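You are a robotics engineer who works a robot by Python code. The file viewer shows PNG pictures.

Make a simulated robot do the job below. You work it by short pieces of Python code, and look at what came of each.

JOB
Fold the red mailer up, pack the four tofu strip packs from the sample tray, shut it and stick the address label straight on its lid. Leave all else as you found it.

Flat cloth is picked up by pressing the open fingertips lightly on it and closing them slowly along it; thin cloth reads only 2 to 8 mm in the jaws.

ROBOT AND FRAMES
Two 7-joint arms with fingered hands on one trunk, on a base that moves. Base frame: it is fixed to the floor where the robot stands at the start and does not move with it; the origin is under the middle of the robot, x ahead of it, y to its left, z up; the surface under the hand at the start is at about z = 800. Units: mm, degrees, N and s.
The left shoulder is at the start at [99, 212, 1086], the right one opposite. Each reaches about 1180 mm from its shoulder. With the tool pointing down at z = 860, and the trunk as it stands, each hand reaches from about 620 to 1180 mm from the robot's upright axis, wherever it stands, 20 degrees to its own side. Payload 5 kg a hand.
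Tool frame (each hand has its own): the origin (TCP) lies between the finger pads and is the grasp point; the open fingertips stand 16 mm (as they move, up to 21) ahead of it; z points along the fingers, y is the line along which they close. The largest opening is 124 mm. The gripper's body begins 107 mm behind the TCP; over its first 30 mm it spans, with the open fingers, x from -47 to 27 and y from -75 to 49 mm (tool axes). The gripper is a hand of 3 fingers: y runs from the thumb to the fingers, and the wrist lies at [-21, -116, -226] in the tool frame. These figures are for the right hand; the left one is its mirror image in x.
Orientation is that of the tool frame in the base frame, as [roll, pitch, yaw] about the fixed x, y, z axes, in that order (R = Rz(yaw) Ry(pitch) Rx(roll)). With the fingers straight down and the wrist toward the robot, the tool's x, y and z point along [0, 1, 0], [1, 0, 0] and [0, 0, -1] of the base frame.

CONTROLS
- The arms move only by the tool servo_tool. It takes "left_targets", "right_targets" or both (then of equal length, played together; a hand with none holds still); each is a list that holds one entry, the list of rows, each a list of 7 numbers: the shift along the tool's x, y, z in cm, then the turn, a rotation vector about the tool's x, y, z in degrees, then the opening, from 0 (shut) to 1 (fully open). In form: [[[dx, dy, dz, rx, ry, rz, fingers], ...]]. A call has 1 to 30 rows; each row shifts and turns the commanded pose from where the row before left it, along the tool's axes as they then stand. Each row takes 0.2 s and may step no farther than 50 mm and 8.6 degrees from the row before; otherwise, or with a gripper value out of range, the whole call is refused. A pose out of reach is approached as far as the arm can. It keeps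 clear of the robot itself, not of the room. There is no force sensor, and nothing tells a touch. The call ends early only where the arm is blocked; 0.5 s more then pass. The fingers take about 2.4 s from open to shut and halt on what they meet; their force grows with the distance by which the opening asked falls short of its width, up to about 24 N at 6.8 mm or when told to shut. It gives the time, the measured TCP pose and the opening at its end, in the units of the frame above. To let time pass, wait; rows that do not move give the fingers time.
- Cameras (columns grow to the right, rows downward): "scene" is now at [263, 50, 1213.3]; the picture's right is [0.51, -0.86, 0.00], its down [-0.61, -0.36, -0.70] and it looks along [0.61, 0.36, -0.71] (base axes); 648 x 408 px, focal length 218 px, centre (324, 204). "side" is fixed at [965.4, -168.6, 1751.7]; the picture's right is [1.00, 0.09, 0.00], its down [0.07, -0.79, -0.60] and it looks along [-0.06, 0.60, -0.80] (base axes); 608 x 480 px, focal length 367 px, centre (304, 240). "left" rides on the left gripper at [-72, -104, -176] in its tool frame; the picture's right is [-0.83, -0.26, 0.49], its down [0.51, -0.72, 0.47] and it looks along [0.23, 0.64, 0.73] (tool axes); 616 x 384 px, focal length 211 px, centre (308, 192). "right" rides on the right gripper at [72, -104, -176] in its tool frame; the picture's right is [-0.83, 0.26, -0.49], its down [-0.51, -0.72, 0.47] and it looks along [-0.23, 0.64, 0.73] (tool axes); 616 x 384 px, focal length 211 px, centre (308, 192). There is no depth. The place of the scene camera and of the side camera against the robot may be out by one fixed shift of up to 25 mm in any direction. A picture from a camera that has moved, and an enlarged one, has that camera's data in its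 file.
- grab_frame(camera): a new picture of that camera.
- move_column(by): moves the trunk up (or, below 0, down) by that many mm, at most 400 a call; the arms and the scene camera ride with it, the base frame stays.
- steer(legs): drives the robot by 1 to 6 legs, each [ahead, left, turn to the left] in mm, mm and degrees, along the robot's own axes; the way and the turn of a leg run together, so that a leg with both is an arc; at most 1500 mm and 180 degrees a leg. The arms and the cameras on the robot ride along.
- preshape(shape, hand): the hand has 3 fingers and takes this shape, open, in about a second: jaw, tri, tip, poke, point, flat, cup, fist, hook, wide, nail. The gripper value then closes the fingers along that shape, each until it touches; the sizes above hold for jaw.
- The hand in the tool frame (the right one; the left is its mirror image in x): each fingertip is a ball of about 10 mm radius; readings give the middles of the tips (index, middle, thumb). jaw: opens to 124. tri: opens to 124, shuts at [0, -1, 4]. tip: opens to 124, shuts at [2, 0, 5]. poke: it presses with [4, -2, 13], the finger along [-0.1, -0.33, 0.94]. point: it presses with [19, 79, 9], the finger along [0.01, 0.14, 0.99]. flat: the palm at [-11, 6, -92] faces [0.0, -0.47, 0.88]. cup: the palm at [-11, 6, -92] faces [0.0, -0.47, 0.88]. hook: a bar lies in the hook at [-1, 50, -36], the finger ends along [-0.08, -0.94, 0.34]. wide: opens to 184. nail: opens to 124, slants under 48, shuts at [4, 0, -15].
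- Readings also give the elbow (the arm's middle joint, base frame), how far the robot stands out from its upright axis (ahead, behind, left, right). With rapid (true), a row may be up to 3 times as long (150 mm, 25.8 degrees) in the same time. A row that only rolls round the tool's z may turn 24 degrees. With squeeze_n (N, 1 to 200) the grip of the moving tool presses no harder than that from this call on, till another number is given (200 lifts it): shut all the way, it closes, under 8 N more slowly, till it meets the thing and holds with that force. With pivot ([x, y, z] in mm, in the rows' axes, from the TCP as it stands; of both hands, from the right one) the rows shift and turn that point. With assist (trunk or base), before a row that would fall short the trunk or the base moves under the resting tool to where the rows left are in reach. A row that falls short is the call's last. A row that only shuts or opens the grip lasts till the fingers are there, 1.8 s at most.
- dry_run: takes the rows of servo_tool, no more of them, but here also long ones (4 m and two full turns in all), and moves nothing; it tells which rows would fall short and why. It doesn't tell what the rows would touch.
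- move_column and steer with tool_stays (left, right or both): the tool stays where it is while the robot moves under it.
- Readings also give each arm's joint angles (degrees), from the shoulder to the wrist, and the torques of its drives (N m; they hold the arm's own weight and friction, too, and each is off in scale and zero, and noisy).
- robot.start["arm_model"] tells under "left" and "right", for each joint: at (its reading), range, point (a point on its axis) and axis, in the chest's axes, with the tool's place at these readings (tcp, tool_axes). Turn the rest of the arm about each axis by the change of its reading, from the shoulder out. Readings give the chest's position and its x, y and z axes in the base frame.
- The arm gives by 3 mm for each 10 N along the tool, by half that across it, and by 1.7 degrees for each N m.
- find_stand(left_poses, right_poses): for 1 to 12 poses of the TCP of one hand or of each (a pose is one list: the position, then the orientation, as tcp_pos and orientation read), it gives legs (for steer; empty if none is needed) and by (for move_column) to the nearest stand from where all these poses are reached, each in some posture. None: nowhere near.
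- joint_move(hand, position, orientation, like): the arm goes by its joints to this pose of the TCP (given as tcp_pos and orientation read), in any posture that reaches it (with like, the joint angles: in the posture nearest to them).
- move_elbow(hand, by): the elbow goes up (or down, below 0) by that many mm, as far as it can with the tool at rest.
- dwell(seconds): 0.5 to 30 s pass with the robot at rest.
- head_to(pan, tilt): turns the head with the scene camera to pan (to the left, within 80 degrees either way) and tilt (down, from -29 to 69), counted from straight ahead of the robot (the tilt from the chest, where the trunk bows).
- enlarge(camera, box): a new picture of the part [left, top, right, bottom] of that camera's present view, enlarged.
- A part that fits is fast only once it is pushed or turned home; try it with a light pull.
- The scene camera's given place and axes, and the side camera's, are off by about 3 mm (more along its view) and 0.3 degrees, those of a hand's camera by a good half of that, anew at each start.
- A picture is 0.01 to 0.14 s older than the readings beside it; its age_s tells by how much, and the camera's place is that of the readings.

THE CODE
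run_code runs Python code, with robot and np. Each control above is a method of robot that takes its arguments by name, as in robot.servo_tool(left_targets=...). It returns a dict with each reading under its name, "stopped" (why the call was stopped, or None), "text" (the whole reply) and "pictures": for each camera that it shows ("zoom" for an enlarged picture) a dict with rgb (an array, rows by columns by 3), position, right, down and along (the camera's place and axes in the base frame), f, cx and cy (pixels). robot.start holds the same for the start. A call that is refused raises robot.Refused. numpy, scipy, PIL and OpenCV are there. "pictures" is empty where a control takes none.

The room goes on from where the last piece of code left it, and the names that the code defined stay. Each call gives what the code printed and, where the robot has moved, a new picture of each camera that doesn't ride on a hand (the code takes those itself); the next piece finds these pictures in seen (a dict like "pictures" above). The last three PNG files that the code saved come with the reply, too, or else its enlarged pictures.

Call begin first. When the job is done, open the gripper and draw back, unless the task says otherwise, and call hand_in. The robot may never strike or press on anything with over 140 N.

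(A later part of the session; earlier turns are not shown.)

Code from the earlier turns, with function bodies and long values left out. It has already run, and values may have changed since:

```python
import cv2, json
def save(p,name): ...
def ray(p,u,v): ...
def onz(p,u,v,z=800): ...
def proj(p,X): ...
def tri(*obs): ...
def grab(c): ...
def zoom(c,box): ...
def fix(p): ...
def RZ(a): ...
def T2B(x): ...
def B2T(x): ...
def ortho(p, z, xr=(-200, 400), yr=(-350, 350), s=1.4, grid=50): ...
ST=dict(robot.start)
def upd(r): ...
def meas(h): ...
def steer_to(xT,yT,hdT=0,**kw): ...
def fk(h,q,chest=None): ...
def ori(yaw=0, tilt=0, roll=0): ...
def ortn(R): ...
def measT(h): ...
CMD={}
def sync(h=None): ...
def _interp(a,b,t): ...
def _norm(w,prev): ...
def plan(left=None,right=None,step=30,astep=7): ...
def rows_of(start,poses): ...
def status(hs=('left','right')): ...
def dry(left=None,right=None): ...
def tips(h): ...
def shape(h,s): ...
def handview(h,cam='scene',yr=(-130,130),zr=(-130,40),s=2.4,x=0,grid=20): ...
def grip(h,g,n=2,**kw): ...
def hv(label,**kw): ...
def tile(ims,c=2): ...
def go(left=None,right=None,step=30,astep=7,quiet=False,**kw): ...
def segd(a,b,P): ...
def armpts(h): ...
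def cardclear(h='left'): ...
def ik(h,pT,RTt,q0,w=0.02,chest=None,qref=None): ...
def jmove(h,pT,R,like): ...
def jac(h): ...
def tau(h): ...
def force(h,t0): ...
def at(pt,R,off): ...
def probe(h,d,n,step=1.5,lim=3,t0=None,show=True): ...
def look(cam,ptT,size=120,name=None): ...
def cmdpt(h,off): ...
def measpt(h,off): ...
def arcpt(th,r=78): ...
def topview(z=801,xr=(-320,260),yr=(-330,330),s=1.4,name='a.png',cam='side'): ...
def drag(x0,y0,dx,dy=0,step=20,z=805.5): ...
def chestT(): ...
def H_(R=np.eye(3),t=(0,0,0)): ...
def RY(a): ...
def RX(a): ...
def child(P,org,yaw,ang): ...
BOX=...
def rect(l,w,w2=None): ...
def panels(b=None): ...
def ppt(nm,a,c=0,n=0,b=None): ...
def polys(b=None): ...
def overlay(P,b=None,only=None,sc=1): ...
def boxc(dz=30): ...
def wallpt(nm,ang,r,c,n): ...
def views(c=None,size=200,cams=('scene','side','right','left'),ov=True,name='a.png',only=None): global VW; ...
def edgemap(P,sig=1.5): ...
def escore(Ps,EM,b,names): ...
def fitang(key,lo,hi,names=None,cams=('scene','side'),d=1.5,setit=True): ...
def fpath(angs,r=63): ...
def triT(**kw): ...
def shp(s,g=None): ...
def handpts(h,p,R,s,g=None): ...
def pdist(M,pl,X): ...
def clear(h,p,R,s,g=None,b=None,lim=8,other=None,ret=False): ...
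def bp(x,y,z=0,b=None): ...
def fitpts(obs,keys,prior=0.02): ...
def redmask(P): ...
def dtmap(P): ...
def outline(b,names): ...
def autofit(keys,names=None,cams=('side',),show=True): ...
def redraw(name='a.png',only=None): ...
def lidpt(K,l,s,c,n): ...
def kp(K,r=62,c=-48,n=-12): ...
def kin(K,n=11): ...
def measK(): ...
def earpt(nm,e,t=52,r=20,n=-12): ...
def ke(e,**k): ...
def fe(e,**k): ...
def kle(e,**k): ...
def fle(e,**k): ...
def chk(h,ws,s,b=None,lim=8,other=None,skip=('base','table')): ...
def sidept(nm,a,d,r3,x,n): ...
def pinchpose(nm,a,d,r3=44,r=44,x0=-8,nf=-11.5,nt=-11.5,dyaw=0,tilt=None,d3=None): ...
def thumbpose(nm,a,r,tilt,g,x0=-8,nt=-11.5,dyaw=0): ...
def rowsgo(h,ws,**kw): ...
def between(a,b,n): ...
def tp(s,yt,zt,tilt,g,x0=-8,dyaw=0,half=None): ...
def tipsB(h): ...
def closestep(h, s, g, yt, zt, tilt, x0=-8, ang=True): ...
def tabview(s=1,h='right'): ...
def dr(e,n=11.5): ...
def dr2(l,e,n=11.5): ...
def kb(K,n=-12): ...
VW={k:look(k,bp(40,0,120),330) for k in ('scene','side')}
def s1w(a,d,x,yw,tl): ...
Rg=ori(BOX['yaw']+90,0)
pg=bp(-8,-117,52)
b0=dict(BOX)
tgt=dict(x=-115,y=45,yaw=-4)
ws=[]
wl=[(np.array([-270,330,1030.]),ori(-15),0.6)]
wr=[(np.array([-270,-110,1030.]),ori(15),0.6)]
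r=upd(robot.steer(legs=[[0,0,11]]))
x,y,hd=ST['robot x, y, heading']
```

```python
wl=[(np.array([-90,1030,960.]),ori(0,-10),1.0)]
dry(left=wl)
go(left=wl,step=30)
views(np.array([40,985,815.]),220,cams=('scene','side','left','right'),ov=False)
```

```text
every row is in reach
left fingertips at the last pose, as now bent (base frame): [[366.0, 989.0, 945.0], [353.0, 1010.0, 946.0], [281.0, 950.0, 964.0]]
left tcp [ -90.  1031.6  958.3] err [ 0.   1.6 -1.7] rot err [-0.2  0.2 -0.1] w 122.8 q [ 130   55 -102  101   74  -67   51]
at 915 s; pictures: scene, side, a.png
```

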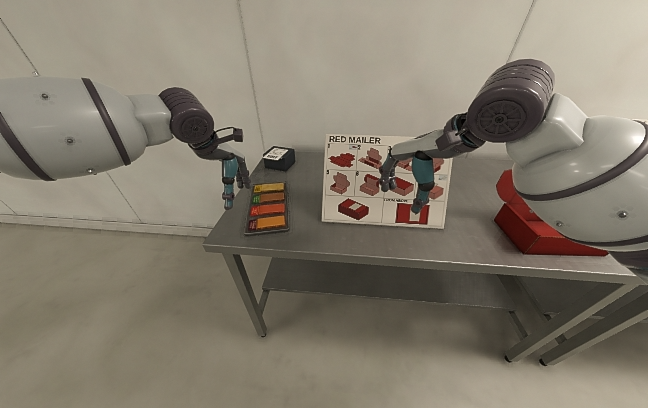

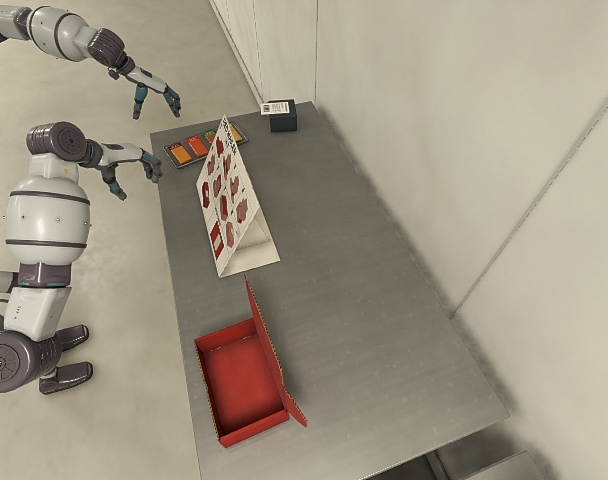

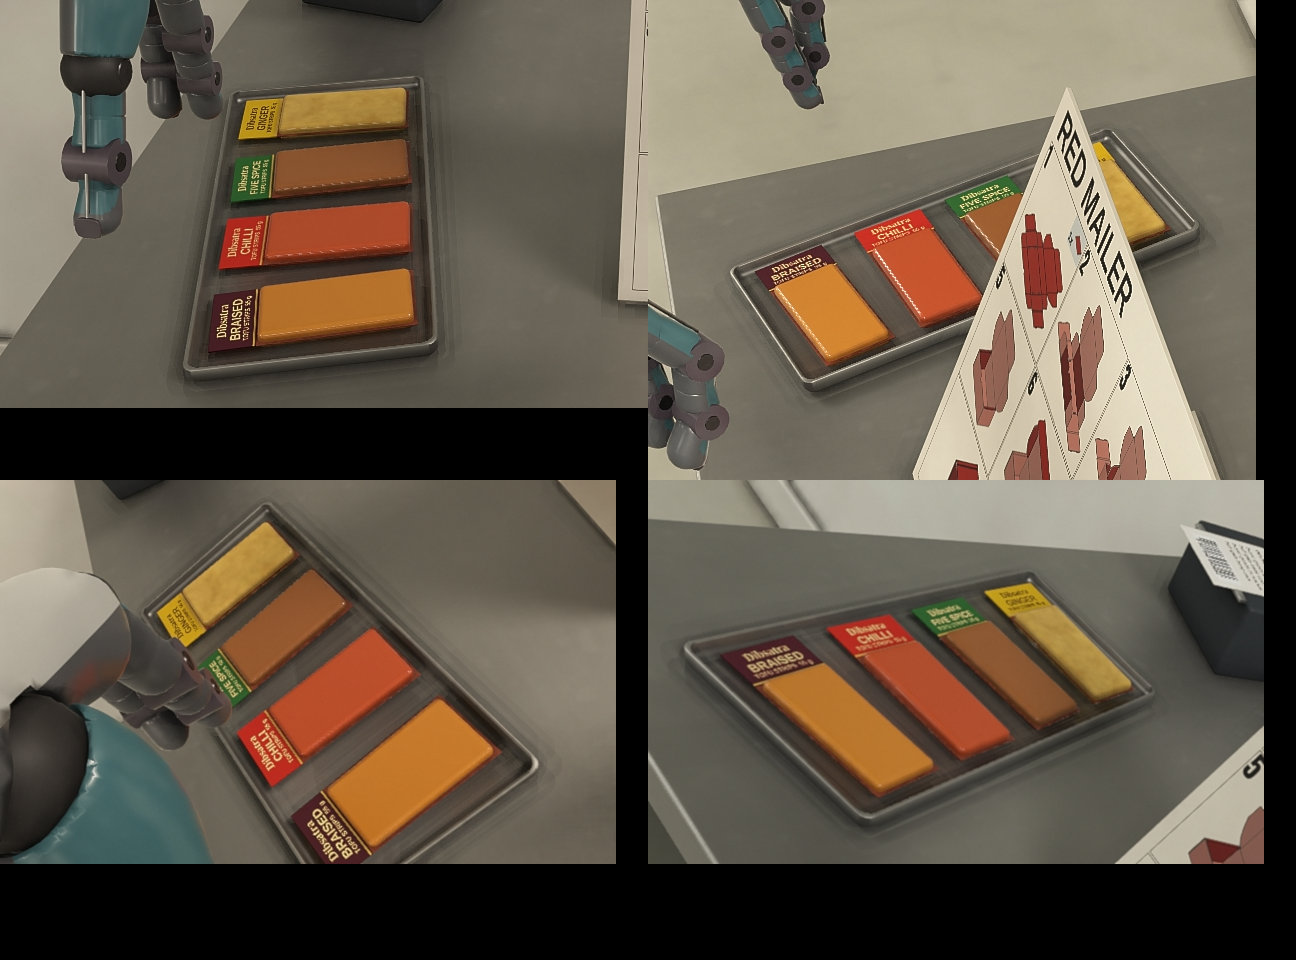

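```python
def U(cam,u,v):
    off={'scene':(0,0),'side':(648,0),'left':(0,480),'right':(648,480)}[cam];return (u-off[0],v-off[1])
pts={'tray near right':dict(scene=(435,343),side=(810,383),left=(537,763),right=(870,820)),
'tray near left':dict(scene=(187,371),side=(733,270),right=(686,645)),
'tray far right':dict(scene=(421,77),side=(1197,229),left=(268,503),right=(1153,689)),
'hdr braised near':dict(scene=(208,352),side=(757,270),right=(721,654)),
'hdr braised far':dict(scene=(215,293),side=(822,245),left=(292,821),right=(792,636)),
'hdr chilli near':dict(scene=(219,269),side=(854,233),left=(274,785),right=(827,627)),
'hdr chilli far':dict(scene=(225,219),side=(919,209),left=(238,731),right=(887,614)),
'braised top near right':dict(scene=(412,317),side=(828,358),left=(492,750),right=(880,789)),
'braised top far right':dict(scene=(411,270),side=(887,333),left=(442,699),right=(932,763))}
for k,v in pts.items():
    print(k,triT(**{c:U(c,*uv) for c,uv in v.items()}))
ims=[ortho(VW[c],806,(-130,240),(870,1100),s=1.7,grid=50) for c in ('scene','left','right')]
save(np.hstack(ims),'a.png')
```

```text
tray near right (array([-85.4, 895.9, 804.8]), [2.0, 3.3, 1.2, 0.6])
tray near left (array([-110.6, 1038.3,  807.5]), [1.7, 3.6, 2.3])
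tray far right (array([211.7, 943.6, 808.6]), [2.1, 4.9, 1.0, 2.3])
hdr braised near (array([ -95. , 1030.2,  807.3]), [1.9, 3.0, 1.7])
hdr braised far (array([ -45.3, 1040.5,  807.3]), [3.9, 3.9, 2.6, 0.9])
hdr chilli near (array([ -19.7, 1043.2,  808.2]), [1.6, 4.1, 1.5, 1.8])
hdr chilli far (array([  31.2, 1051.6,  808.2]), [2.6, 4.4, 2.2, 1.5])
braised top near right (array([-68.1, 912. , 809.1]), [2.8, 3.9, 1.6, 0.4])
braised top far right (array([-25.3, 919.1, 810.9]), [2.3, 3.7, 1.3, 1.6])
at 915 s; pictures: a.png
```

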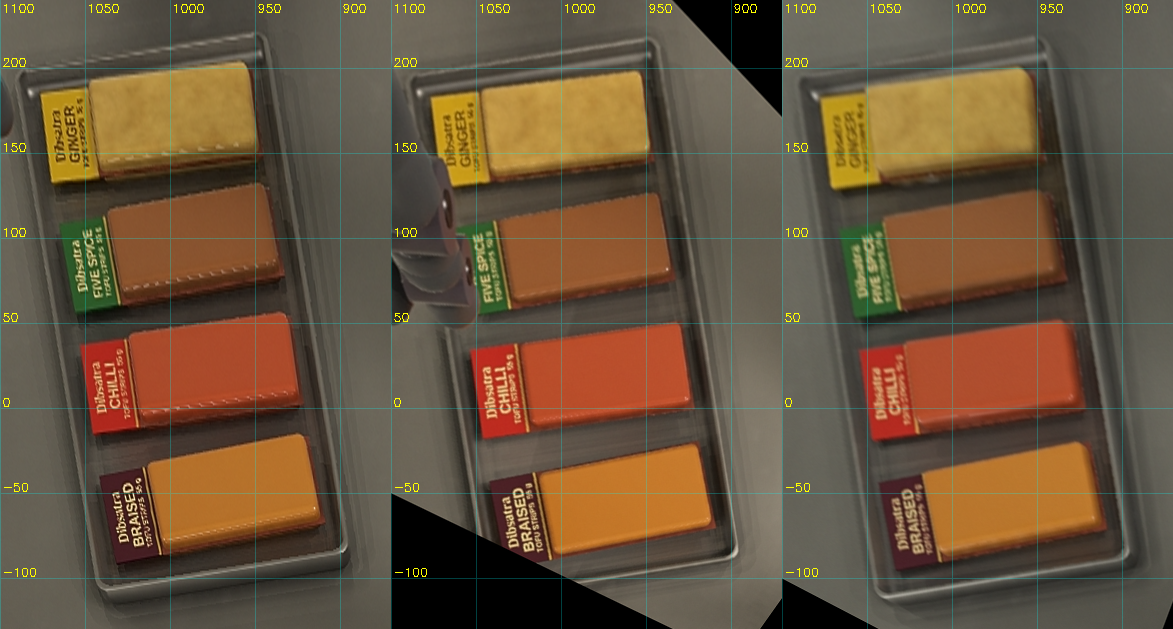

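```python
PK={'chilli':(19.5,975,8.3),'five':(91.3,987,10.2),'braised':(-53.8,963.2,10.9),'ginger':(164.8,998.2,7)}
def packpoly(c,z=807):
    x,y,a=c;R=RZ(a);return [np.array([x,y,z])+R@np.array([u,v,0]) for u,v in[(-26.5,75),(26.5,75),(26.5,-49),(-26.5,-49)]]
def drawT(P,polys,pts=(),col=(0,255,255)):
    im=P['rgb'].copy()
    for pl in polys:
        uv=proj(P,T2B(np.array(pl)))-0.5;cv2.polylines(im,[np.round(uv*16).astype(np.int32)],True,col,1,cv2.LINE_AA,4)
    for X,r in pts:
        Xb=T2B(np.array(X));uv=proj(P,Xb)-0.5;d=(Xb-np.array(P['position']))@np.array(P['along'])
        cv2.circle(im,tuple(np.round(uv*16).astype(int)),int(16*r*P['f']/d),(255,255,0),1,cv2.LINE_AA,4)
    return im
def pviews(c,size=110,cams=('scene','side','left','right'),h='left',polys=None):
    global VW
    VW={k:look(k,np.array(c,float),size) for k in cams}
    pl=[packpoly(v) for v in PK.values()] if polys is None else polys
    save(tile([drawT(VW[k],pl,[(t,10.5) for t in tips(h)]) for k in cams]),'a.png')
x,y,a=PK['chilli'];Rp=ori(a)
go(left=[(np.array([x,y,900.]),Rp,0.42),(np.array([x,y,838.]),Rp,0.42)],step=20)
print(tips('left'))
cardclear('left')
pviews([x,y,815])
```

```text
left tcp [ 21.4 977.2 836.9] err [ 1.9  2.2 -1.1] rot err [-0.   0.2 -0.2] w 52.5 q [ 121   42 -104   88   55  -58   69]
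[[ 58.8 974.8 830.9]
 [ 54.5 998.2 831.8]
 [-14.6 972.  832.9]]
card clearance: upper 639 fore 194 hand 151 cam 147 elbow [-417.1 1268.2 1173.4] wrist [ -96.8  982.1 1064.5]
at 918 s; pictures: scene, side, a.png
```

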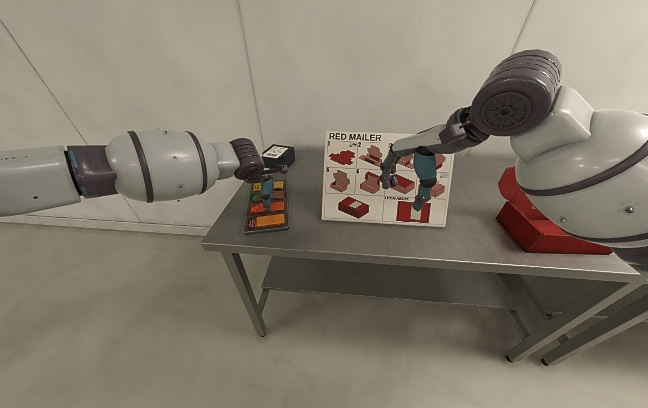

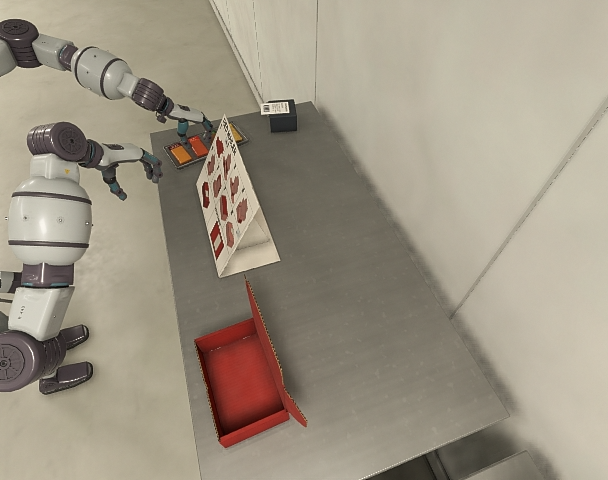

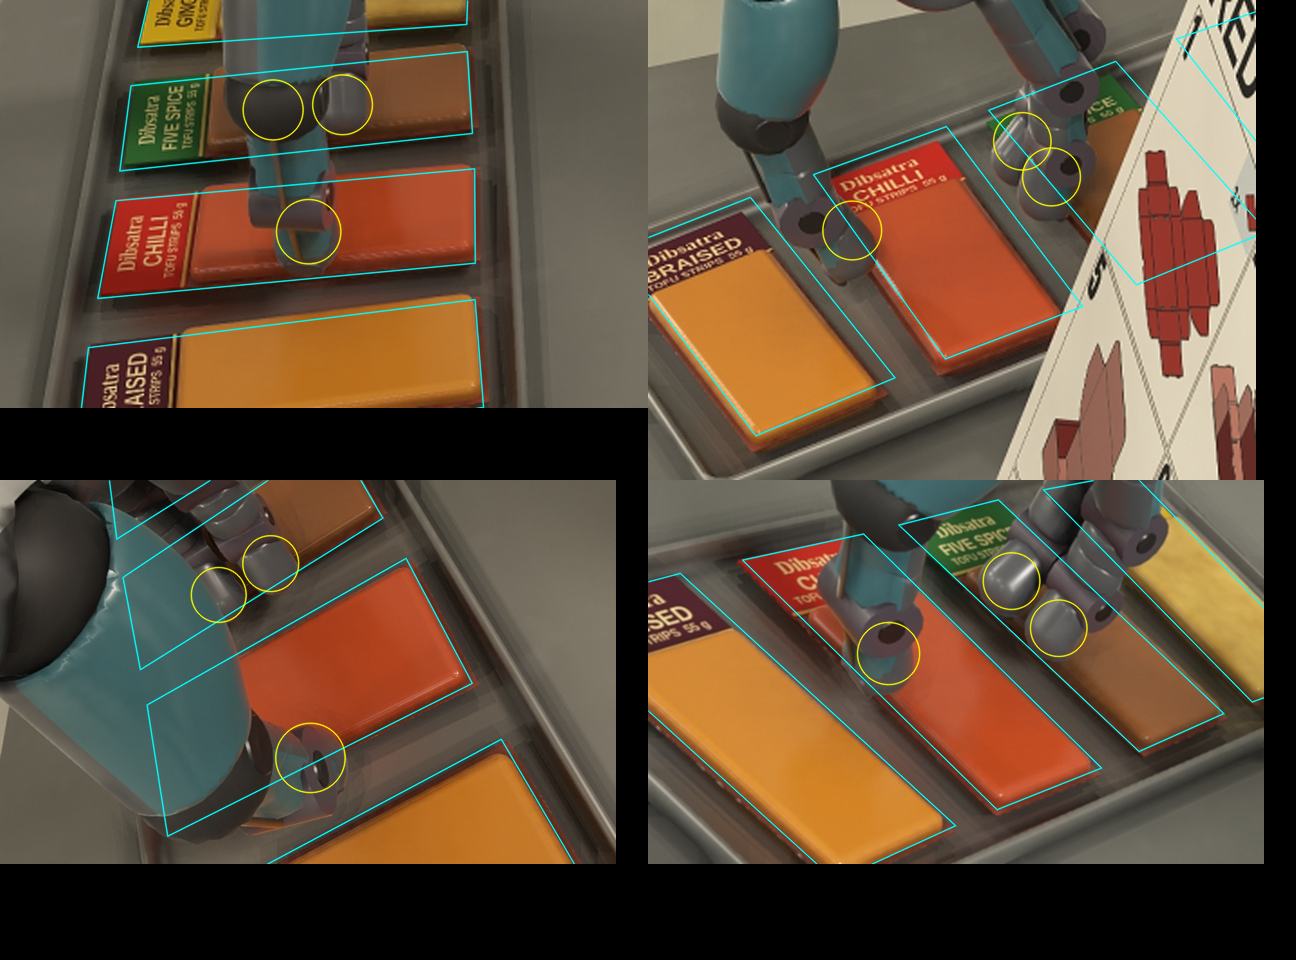

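```python
def exact(h,p,n=1,axes=(1,1,1)):
    p=np.array(p,float)
    for i in range(n):
        e=(p-measT(h)[0])*np.array(axes)
        go(**{h:[(CMD[h][0]+e,)]},quiet=True)
    print('exact',h,measT(h)[0]-p)
go(left=[(np.array([x-2,y-2,828.]),)],step=5,quiet=True)
exact('left',[x,y,827])
t0=tau('left')
probe('left',[0,0,-1],10,1.5,3.5,t0)
print(tips('left'))
pviews([x,y,810],80)
```

```text
exact left [ 0.8 -0.1  0.7]
cmd [ 20.1 972.6 828.6] meas [ 20.4 973.5 827.5] F [ 1.   0.6 -0.7]
cmd [ 20.1 972.6 827.1] meas [ 20.2 974.5 825.4] F [ 1.1 -0.1 -1.4]
cmd [ 20.1 972.6 825.6] meas [ 19.7 973.  825.7] F [ 1.1  0.3 -2.3]
cmd [ 20.1 972.6 824.1] meas [ 19.4 973.8 824.6] F [ 0.5  0.3 -1.8]
cmd [ 20.1 972.6 822.6] meas [ 20.7 975.3 822.3] F [ 0.6  0.3 -1.9]
cmd [ 20.1 972.6 821.1] meas [ 20.4 975.3 820.7] F [-0.2  0.9 -2.6]
cmd [ 20.1 972.6 819.6] meas [ 20.4 975.3 820.6] F [ 1.4  0.1 -5.9]
[[ 57.8 972.9 814.7]
 [ 53.8 996.2 815.1]
 [-15.5 970.2 816.6]]
at 923 s; pictures: scene, side, a.png
```

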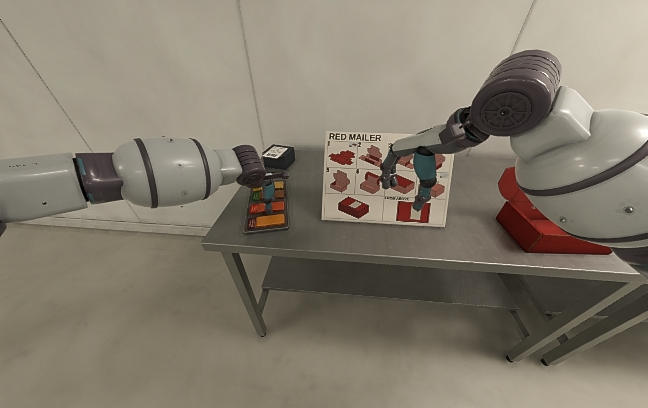

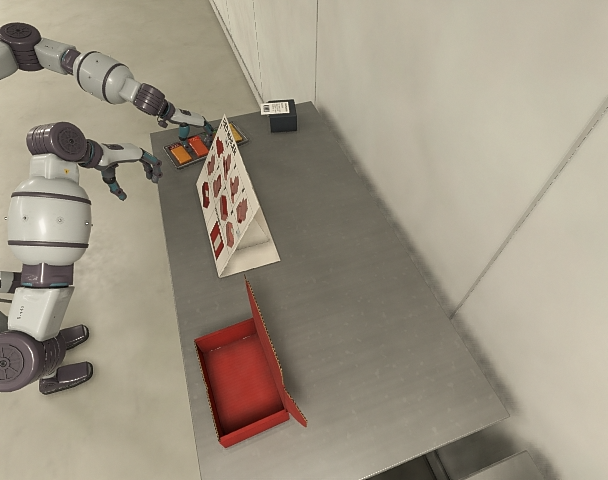

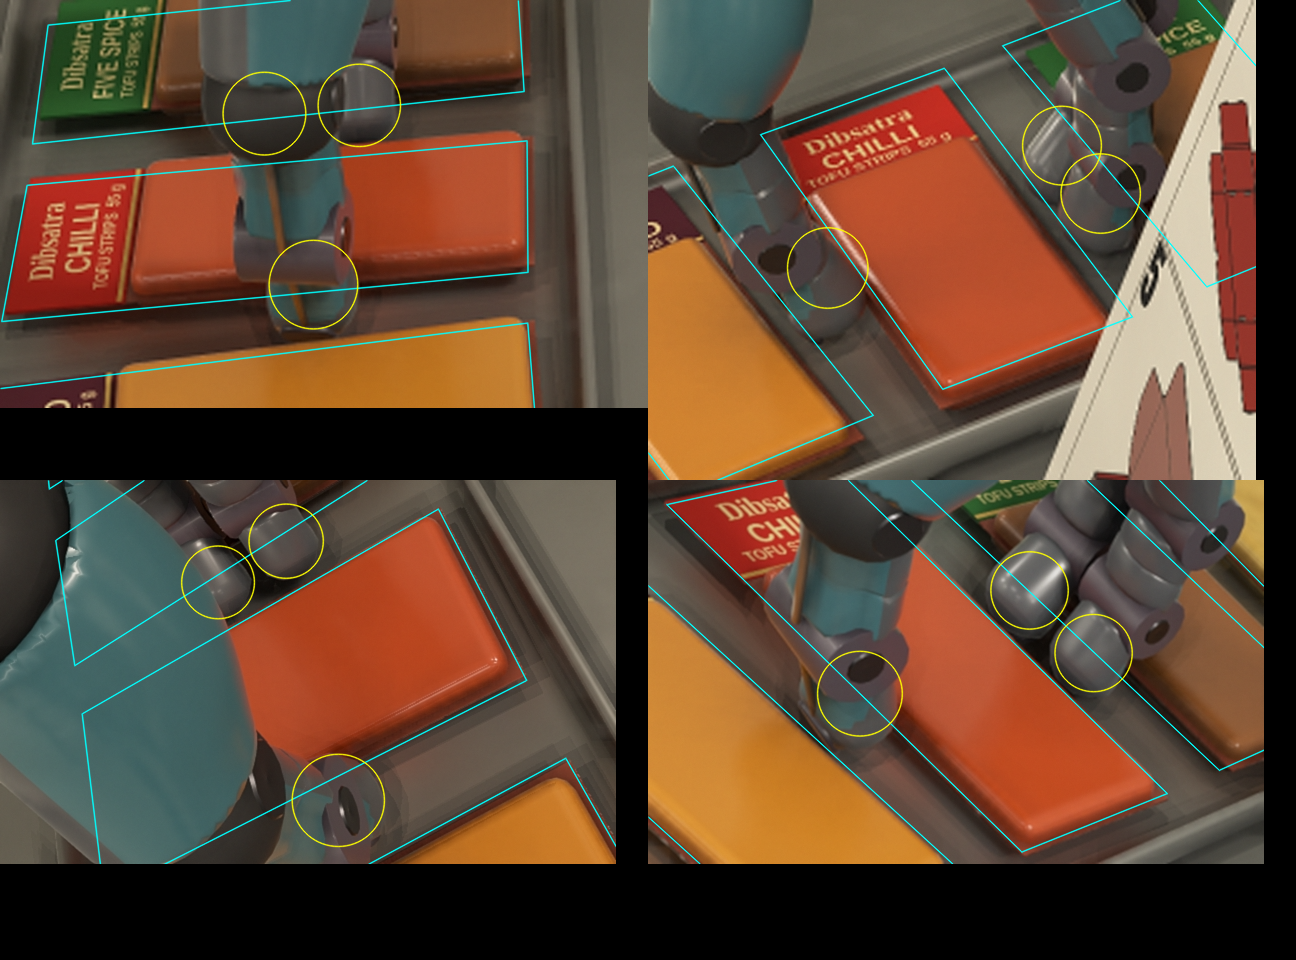

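```python
go(left=[(CMD['left'][0]+[0,0,1.2],)],quiet=True)
go(left=[(None,None,0.2),(None,),(None,)],squeeze_n=6)
print(tips('left'))
go(left=[(CMD['left'][0]+[0,0,24],)],step=6)
pviews([x,y,820],100)
```

```text
left tcp [ 20.9 973.8 820. ] err [ 0.8  1.2 -0.8] rot err [-0.2 -0.  -0.3] w 46.8 q [ 120   41 -104   88   54  -57   70]
[[ 53.8 968.5 815. ]
 [ 51.4 994.  814.5]
 [-13.1 969.4 817.3]]
left tcp [ 20.8 974.3 843. ] err [ 0.7  1.7 -1.8] rot err [-0.2  0.2 -0.3] w 46.9 q [ 121   42 -104   88   56  -58   69]
at 926 s; pictures: scene, side, a.png
```

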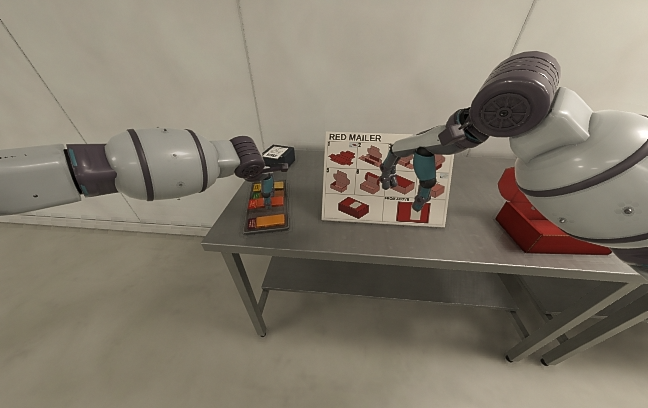

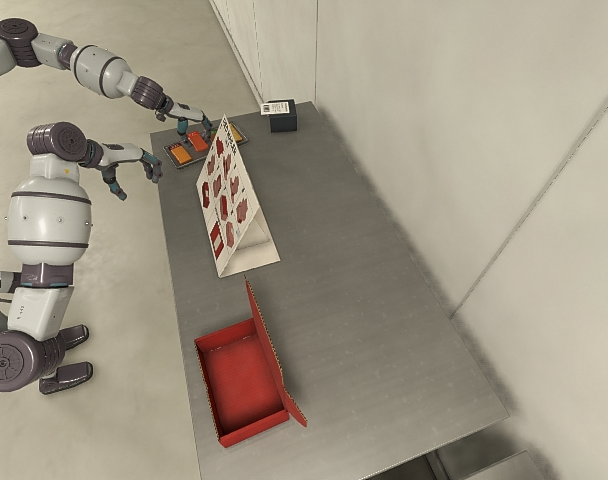

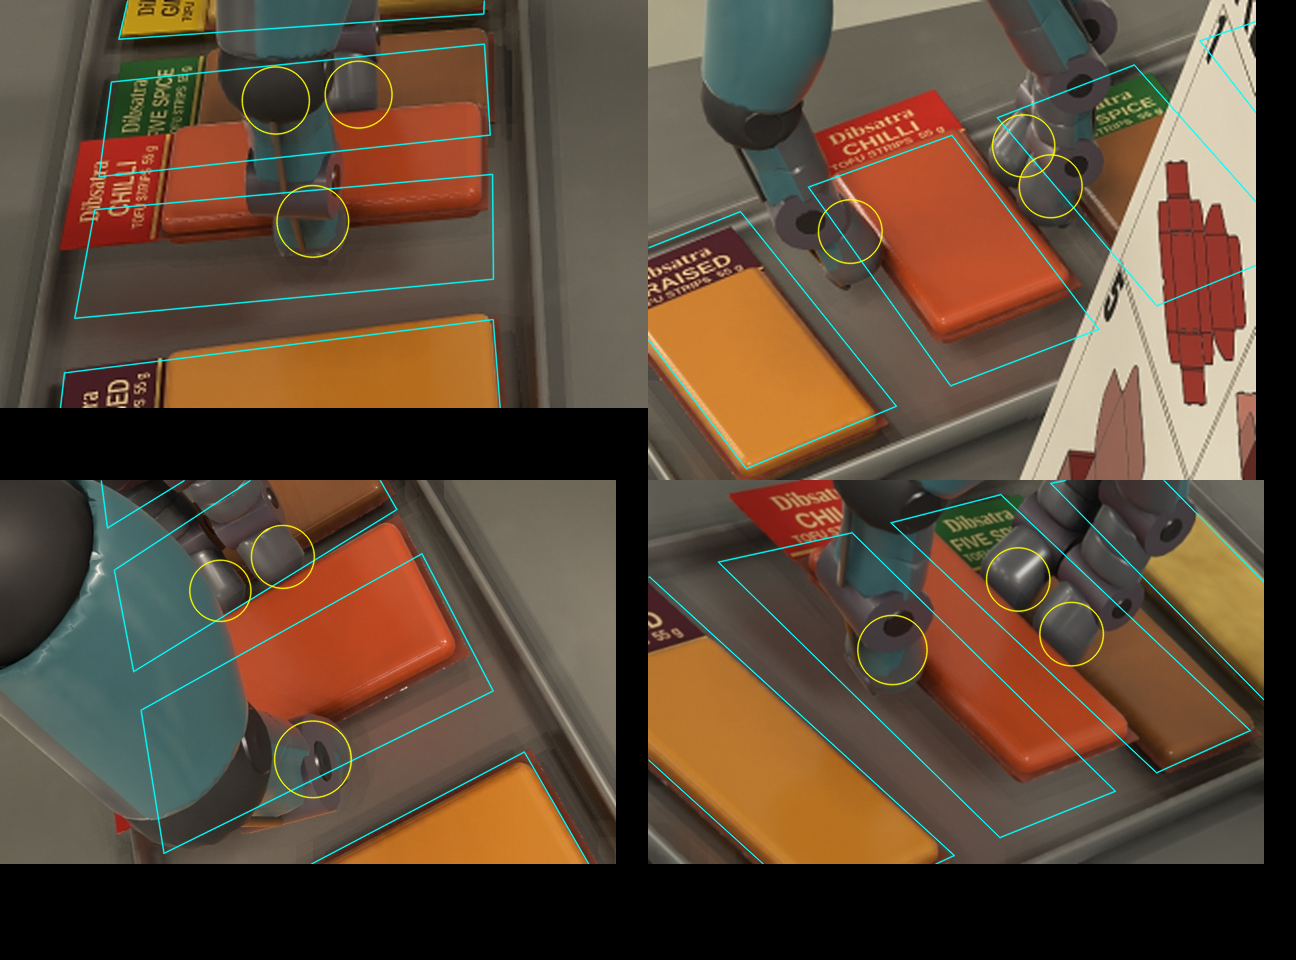

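```python
def inhand(h='left'):
    return zoom(h,[230,150,470,300])
A=inhand()
p=CMD['left'][0].copy()
go(left=[(p+[0,0,25],),(p,),(p+[0,0,25],),(p,),(p+[0,15,0],),(p+[0,-15,0],),(p,)],step=30)
upd(robot.dwell(seconds=6))
B=inhand()
print(ST['left_gripper_width'],ST['left_fingertips'])
save(tile([A['rgb'],B['rgb'],(np.abs(A['rgb'].astype(int)-B['rgb'])*3).clip(0,255).astype(np.uint8)]),'a.png')
```

```text
left tcp [ 20.5 975.4 844.1] err [ 0.3  2.8 -0.7] rot err [ 0.1  0.2 -0.2] w 46.8 q [ 122   42 -104   88   56  -58   69]
46.8 [[-9.8, 31.8, 5.0], [15.8, 33.0, 5.4], [0.4, -34.3, 2.7]]
at 934 s; pictures: scene, side, a.png
```

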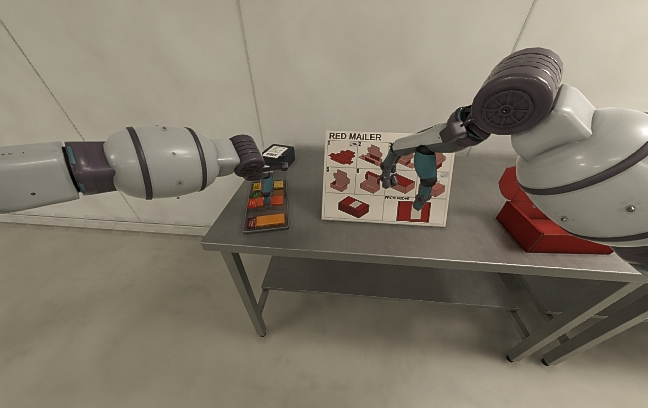

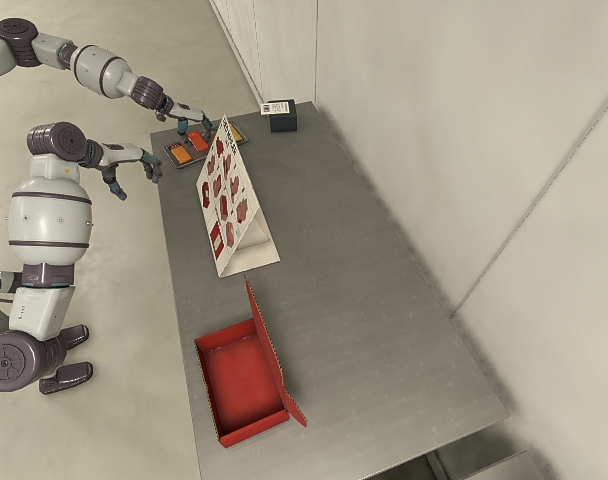

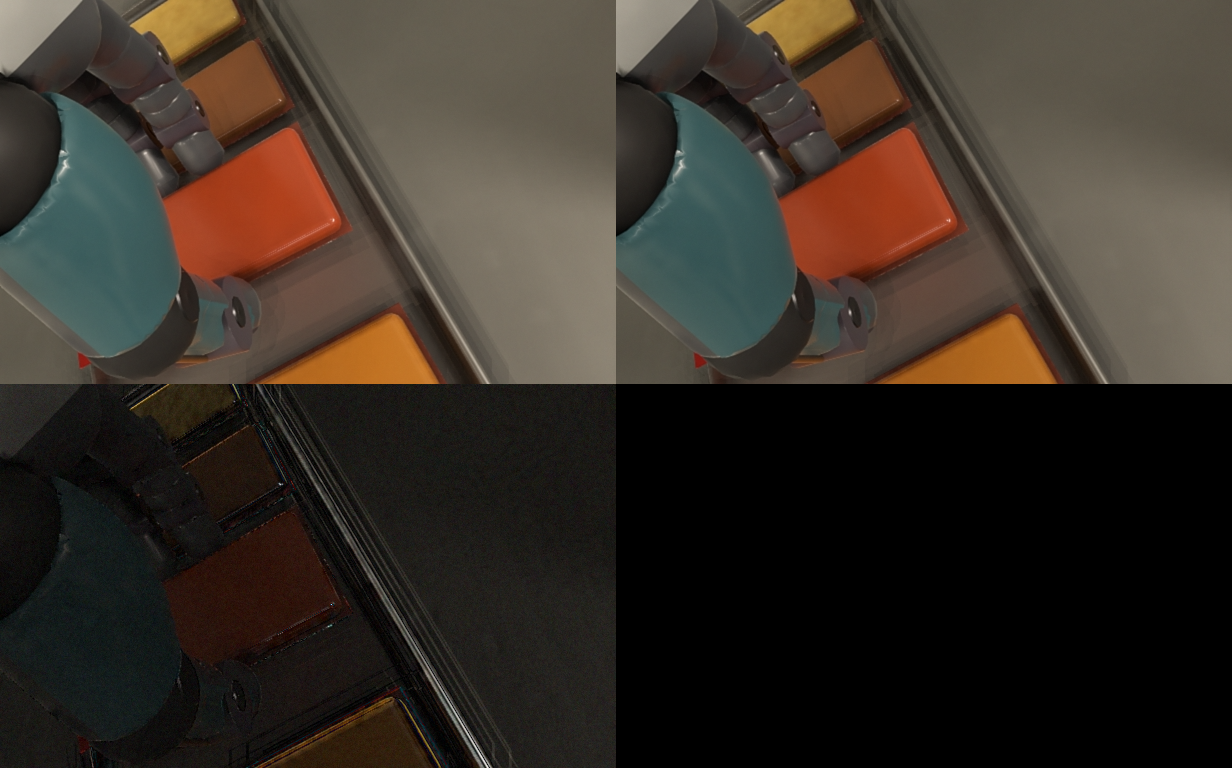

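```python
p=CMD['left'][0]
wl=[(p+[0,0,70],),(np.array([-120,930,940.]),ori(-30)),(np.array([-170,860,950.]),ori(-65))]
wr=[(np.array([-215,540,1035.]),ori(26)),(np.array([-225,500,1040.]),ori(26)),(np.array([-235,460,1040.]),ori(26))]
dry(left=wl,right=wr)
go(left=wl,right=wr,step=15,astep=4)
cardclear('left');print(armpts('right')[3])
steer_to(-870,70,0);sync();status()
VW={k:look(k,bp(0,0,80),280) for k in ('scene','side','left','right')}
autofit(['x','y','yaw'],['F','K','lid','tuck','R','L','DR','DL'],('scene','side'))
save(tile([overlay(VW[k]) for k in VW]),'a.png')
```

```text
every row is in reach
left fingertips at the last pose, as now bent (base frame): [[359.0, 760.0, 944.0], [374.0, 780.0, 944.0], [310.0, 806.0, 946.0]]
right fingertips at the last pose, as now bent (base frame): [[500.0, 451.0, 1037.0], [520.0, 437.0, 1037.0], [454.0, 368.0, 1038.0]]
left tcp [-169.8  860.9  949.2] err [ 0.2  0.9 -0.8] rot err [-0.2  0.4 -0. ] w 46.8 q [126  51 -98 108  99 -49 -11]
right tcp [-234.3  460.2 1041.9] err [0.7 0.2 1.9] rot err [ 0.1 -0.  -0.2] w 73.7 q [ 77  64 -26 123  74 -84  19]
card clearance: upper 720 fore 298 hand 150 cam 365 elbow [-468.7 1323.9 1208.7] wrist [-198.   974.8 1175.4]
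[-616.4  128.5 1054.9]
stand [-867.9   68.     0. ] -0.1999999999999993 None
left tcp [-156.5  164.4  948.3] err [0. 0. 0.] rot err [0. 0. 0.] w 46.8 q [126  51 -98 108  99 -49 -11]
right tcp [-220.6 -234.5 1040.7] err [0. 0. 0.] rot err [0. 0. 0.] w 73.7 q [ 77  64 -26 123  74 -84  19]
{'x': -123.5, 'y': 46.0, 'yaw': -1.9} inliers 0.45
at 947 s; pictures: scene, side, a.png
```

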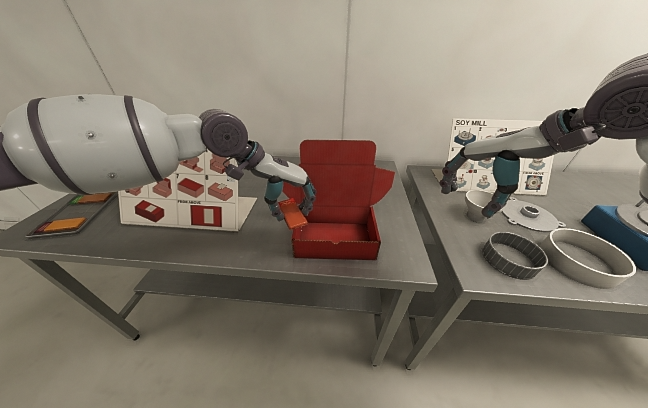

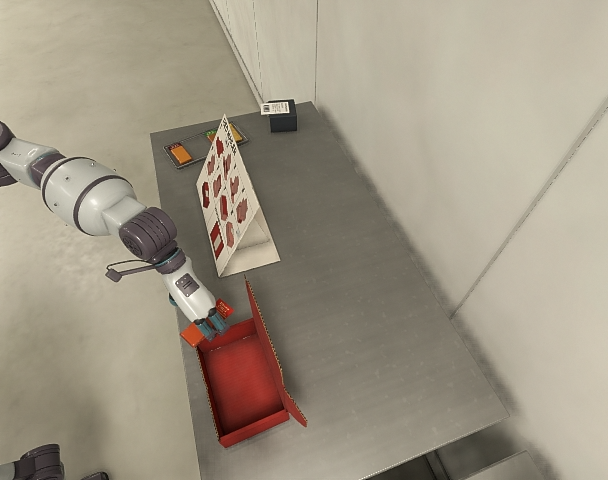

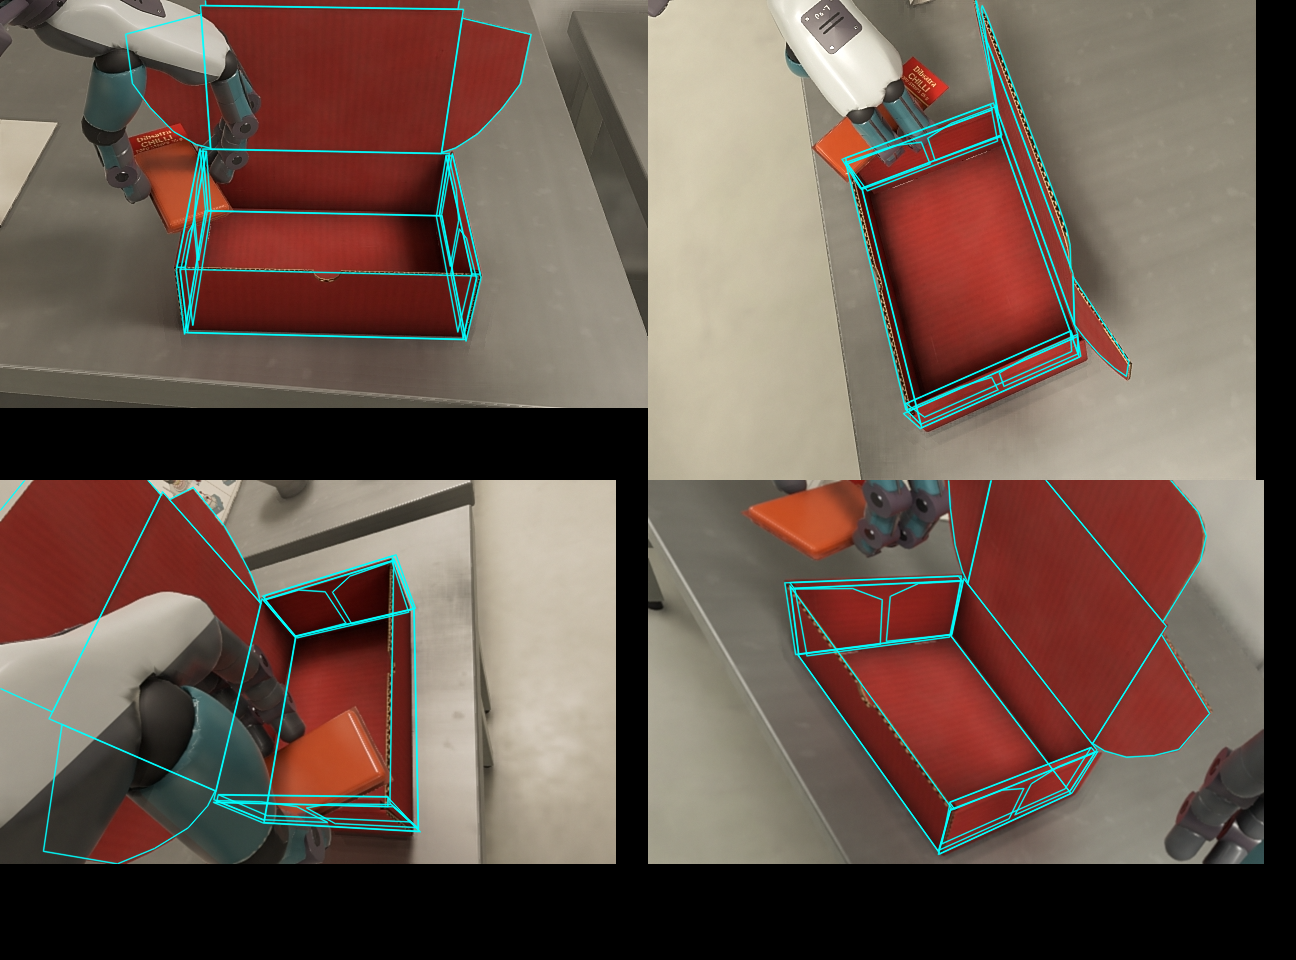

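```python
Rb=ori(BOX['yaw']-87)
for yy in (-48,30):
    print(yy,clear('left',bp(-11,yy,17),Rb,'jaw',0.48,lim=20), clear('left',bp(-11,yy,90),Rb,'jaw',0.48,lim=20))
wl=[(bp(-25,-48,135),Rb),(bp(-11,-48,105),Rb)]
dry(left=wl+[(bp(-11,-48,17),Rb)])
go(left=wl,step=15,astep=4)
def heldpoly(h='left',dz=-13,dyaw=-3,dx=0):
    p,R=measT(h);Rz=RZ(-dyaw)
    return [p+R@(Rz@np.array([a+dx,b,-dz])) for a,b in[(75,-26.5),(75,26.5),(-49,26.5),(-49,-26.5)]]
def bviews(c,size=150,cams=('scene','side','left','right'),polys=()):
    global VW
    VW={k:look(k,c,size) for k in cams};ims=[]
    for k in cams:
        P=dict(VW[k]);P['rgb']=overlay(VW[k]);ims.append(drawT(P,polys,col=(255,255,0)))
    save(tile(ims),'a.png')
bviews(bp(0,-30,70),150,polys=[heldpoly()])
```

```text
-48 {'base': (-0.2, 'i3'), 'FR': (-1.2, 'm1'), 'KR': (-8.9, 'm1'), 'R': (-6.4, 'm1'), 'R2': (-3.9, 'm1'), 'R3': (-12.7, 'm1'), 'table': (1.6, 'i3')} {'R': (16.2, 'm2'), 'R2': (12.0, 'i2'), 'R3': (12.0, 'i2')}
30 {'base': (-0.2, 'i3'), 'FL': (16.1, 't1'), 'L': (16.5, 't1'), 'L2': (10.0, 't1'), 'L3': (10.0, 't1'), 'table': (1.6, 'i3')} {}
every row is in reach
left fingertips at the last pose, as now bent (base frame): [[803.0, 22.0, 813.0], [825.0, 34.0, 813.0], [777.0, 83.0, 815.0]]
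left tcp [-135.8   -1.1  905.9] err [ 0.3  0.5 -0.1] rot err [ 0.3 -0.1  0.2] w 46.8 q [120  30 -94  92 108 -53 -33]
at 951 s; pictures: scene, side, a.png
```

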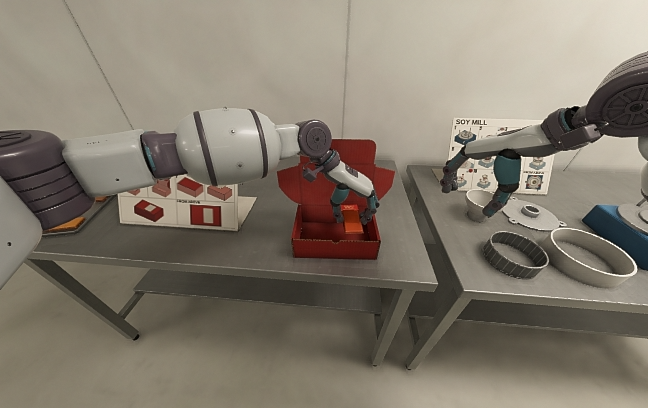

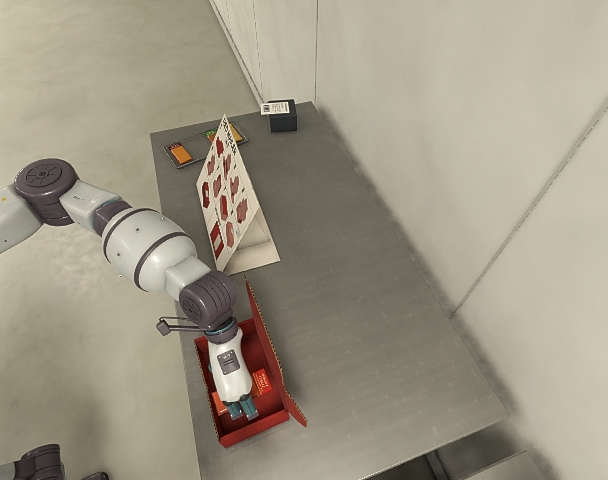

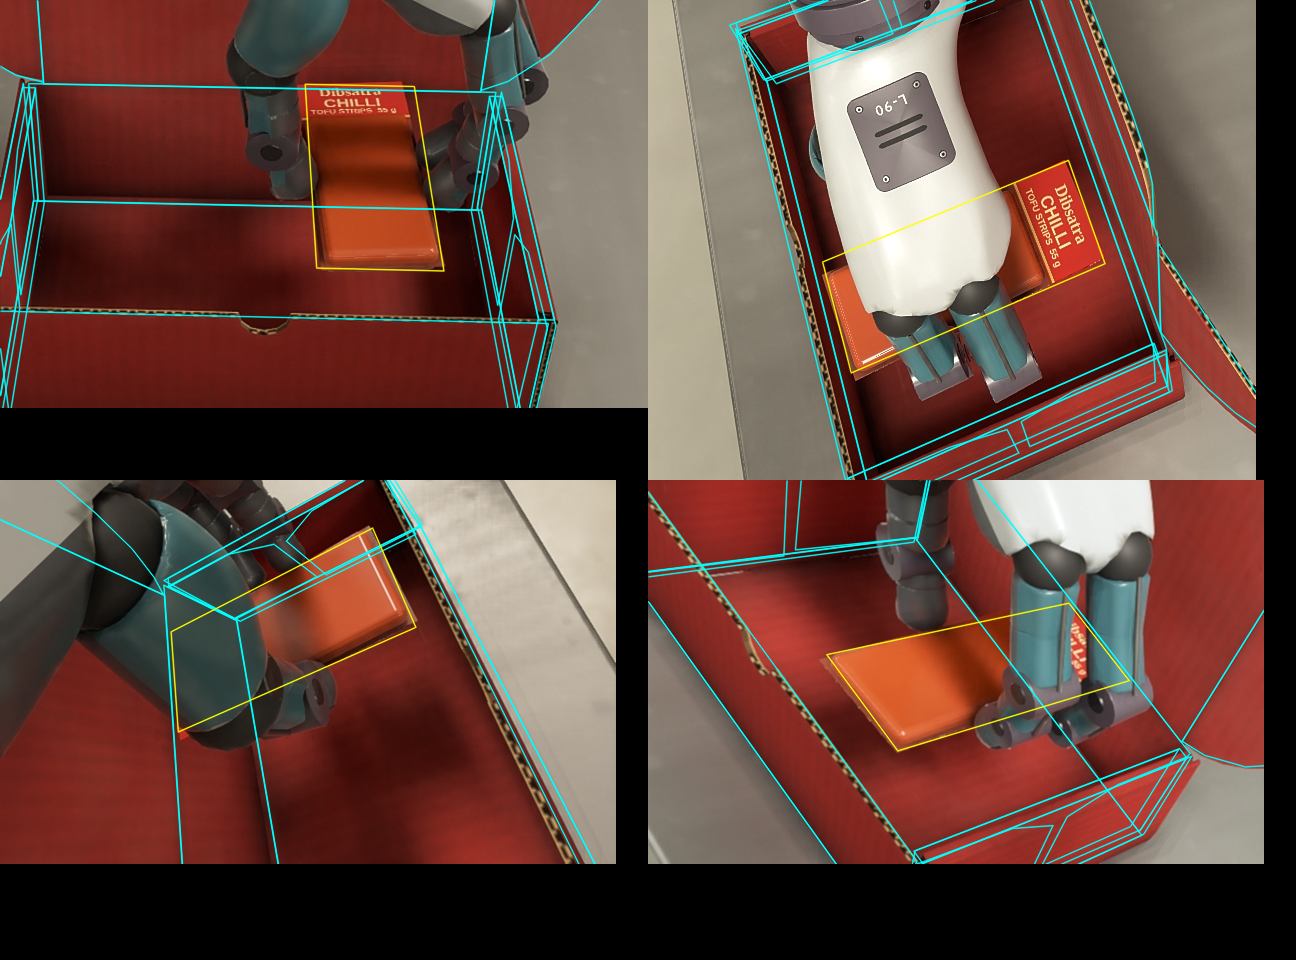

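```python
def place(zfloor,xb=-10,yb=2,Rb_=None):
    R=Rb if Rb_ is None else Rb_
    go(left=[(bp(xb,yb,105),R),(bp(xb,yb,zfloor+17+12),R)],step=12,quiet=True)
    exact('left',bp(xb,yb,zfloor+17+8))
    t0=tau('left')
    ok=probe('left',[0,0,-1],10,1.5,3.0,t0,show=False)
    print('touch',ok,measT('left')[0],CMD['left'][0])
    return ok
def letgo():
    go(left=[(CMD['left'][0]+[0,0,1.5],)],quiet=True)
    go(left=[(None,None,0.47),(None,)],quiet=True)
    go(left=[(CMD['left'][0]+[0,0,25],)],step=6,quiet=True)
    go(left=[(bp(-15,2,110),),(bp(-45,90,150),ori(-70))],step=20)
print(clear('left',bp(-10,2,17),Rb,'jaw',0.48,lim=20))
if place(0): letgo()
bviews(bp(0,0,30),150)
```

```text
{'base': (-0.2, 'i3'), 'table': (1.6, 'i3')}
exact left [0.3 0.7 0.5]
touch True [-133.1   49.3  819.1] [-132.8   48.4  816.6]
left tcp [-166.   138.7  951.2] err [-0.6  1.2  0.2] rot err [0.1 0.1 0.1] w 58.7 q [125  49 -96 108 100 -50 -14]
at 964 s; pictures: scene, side, a.png
```

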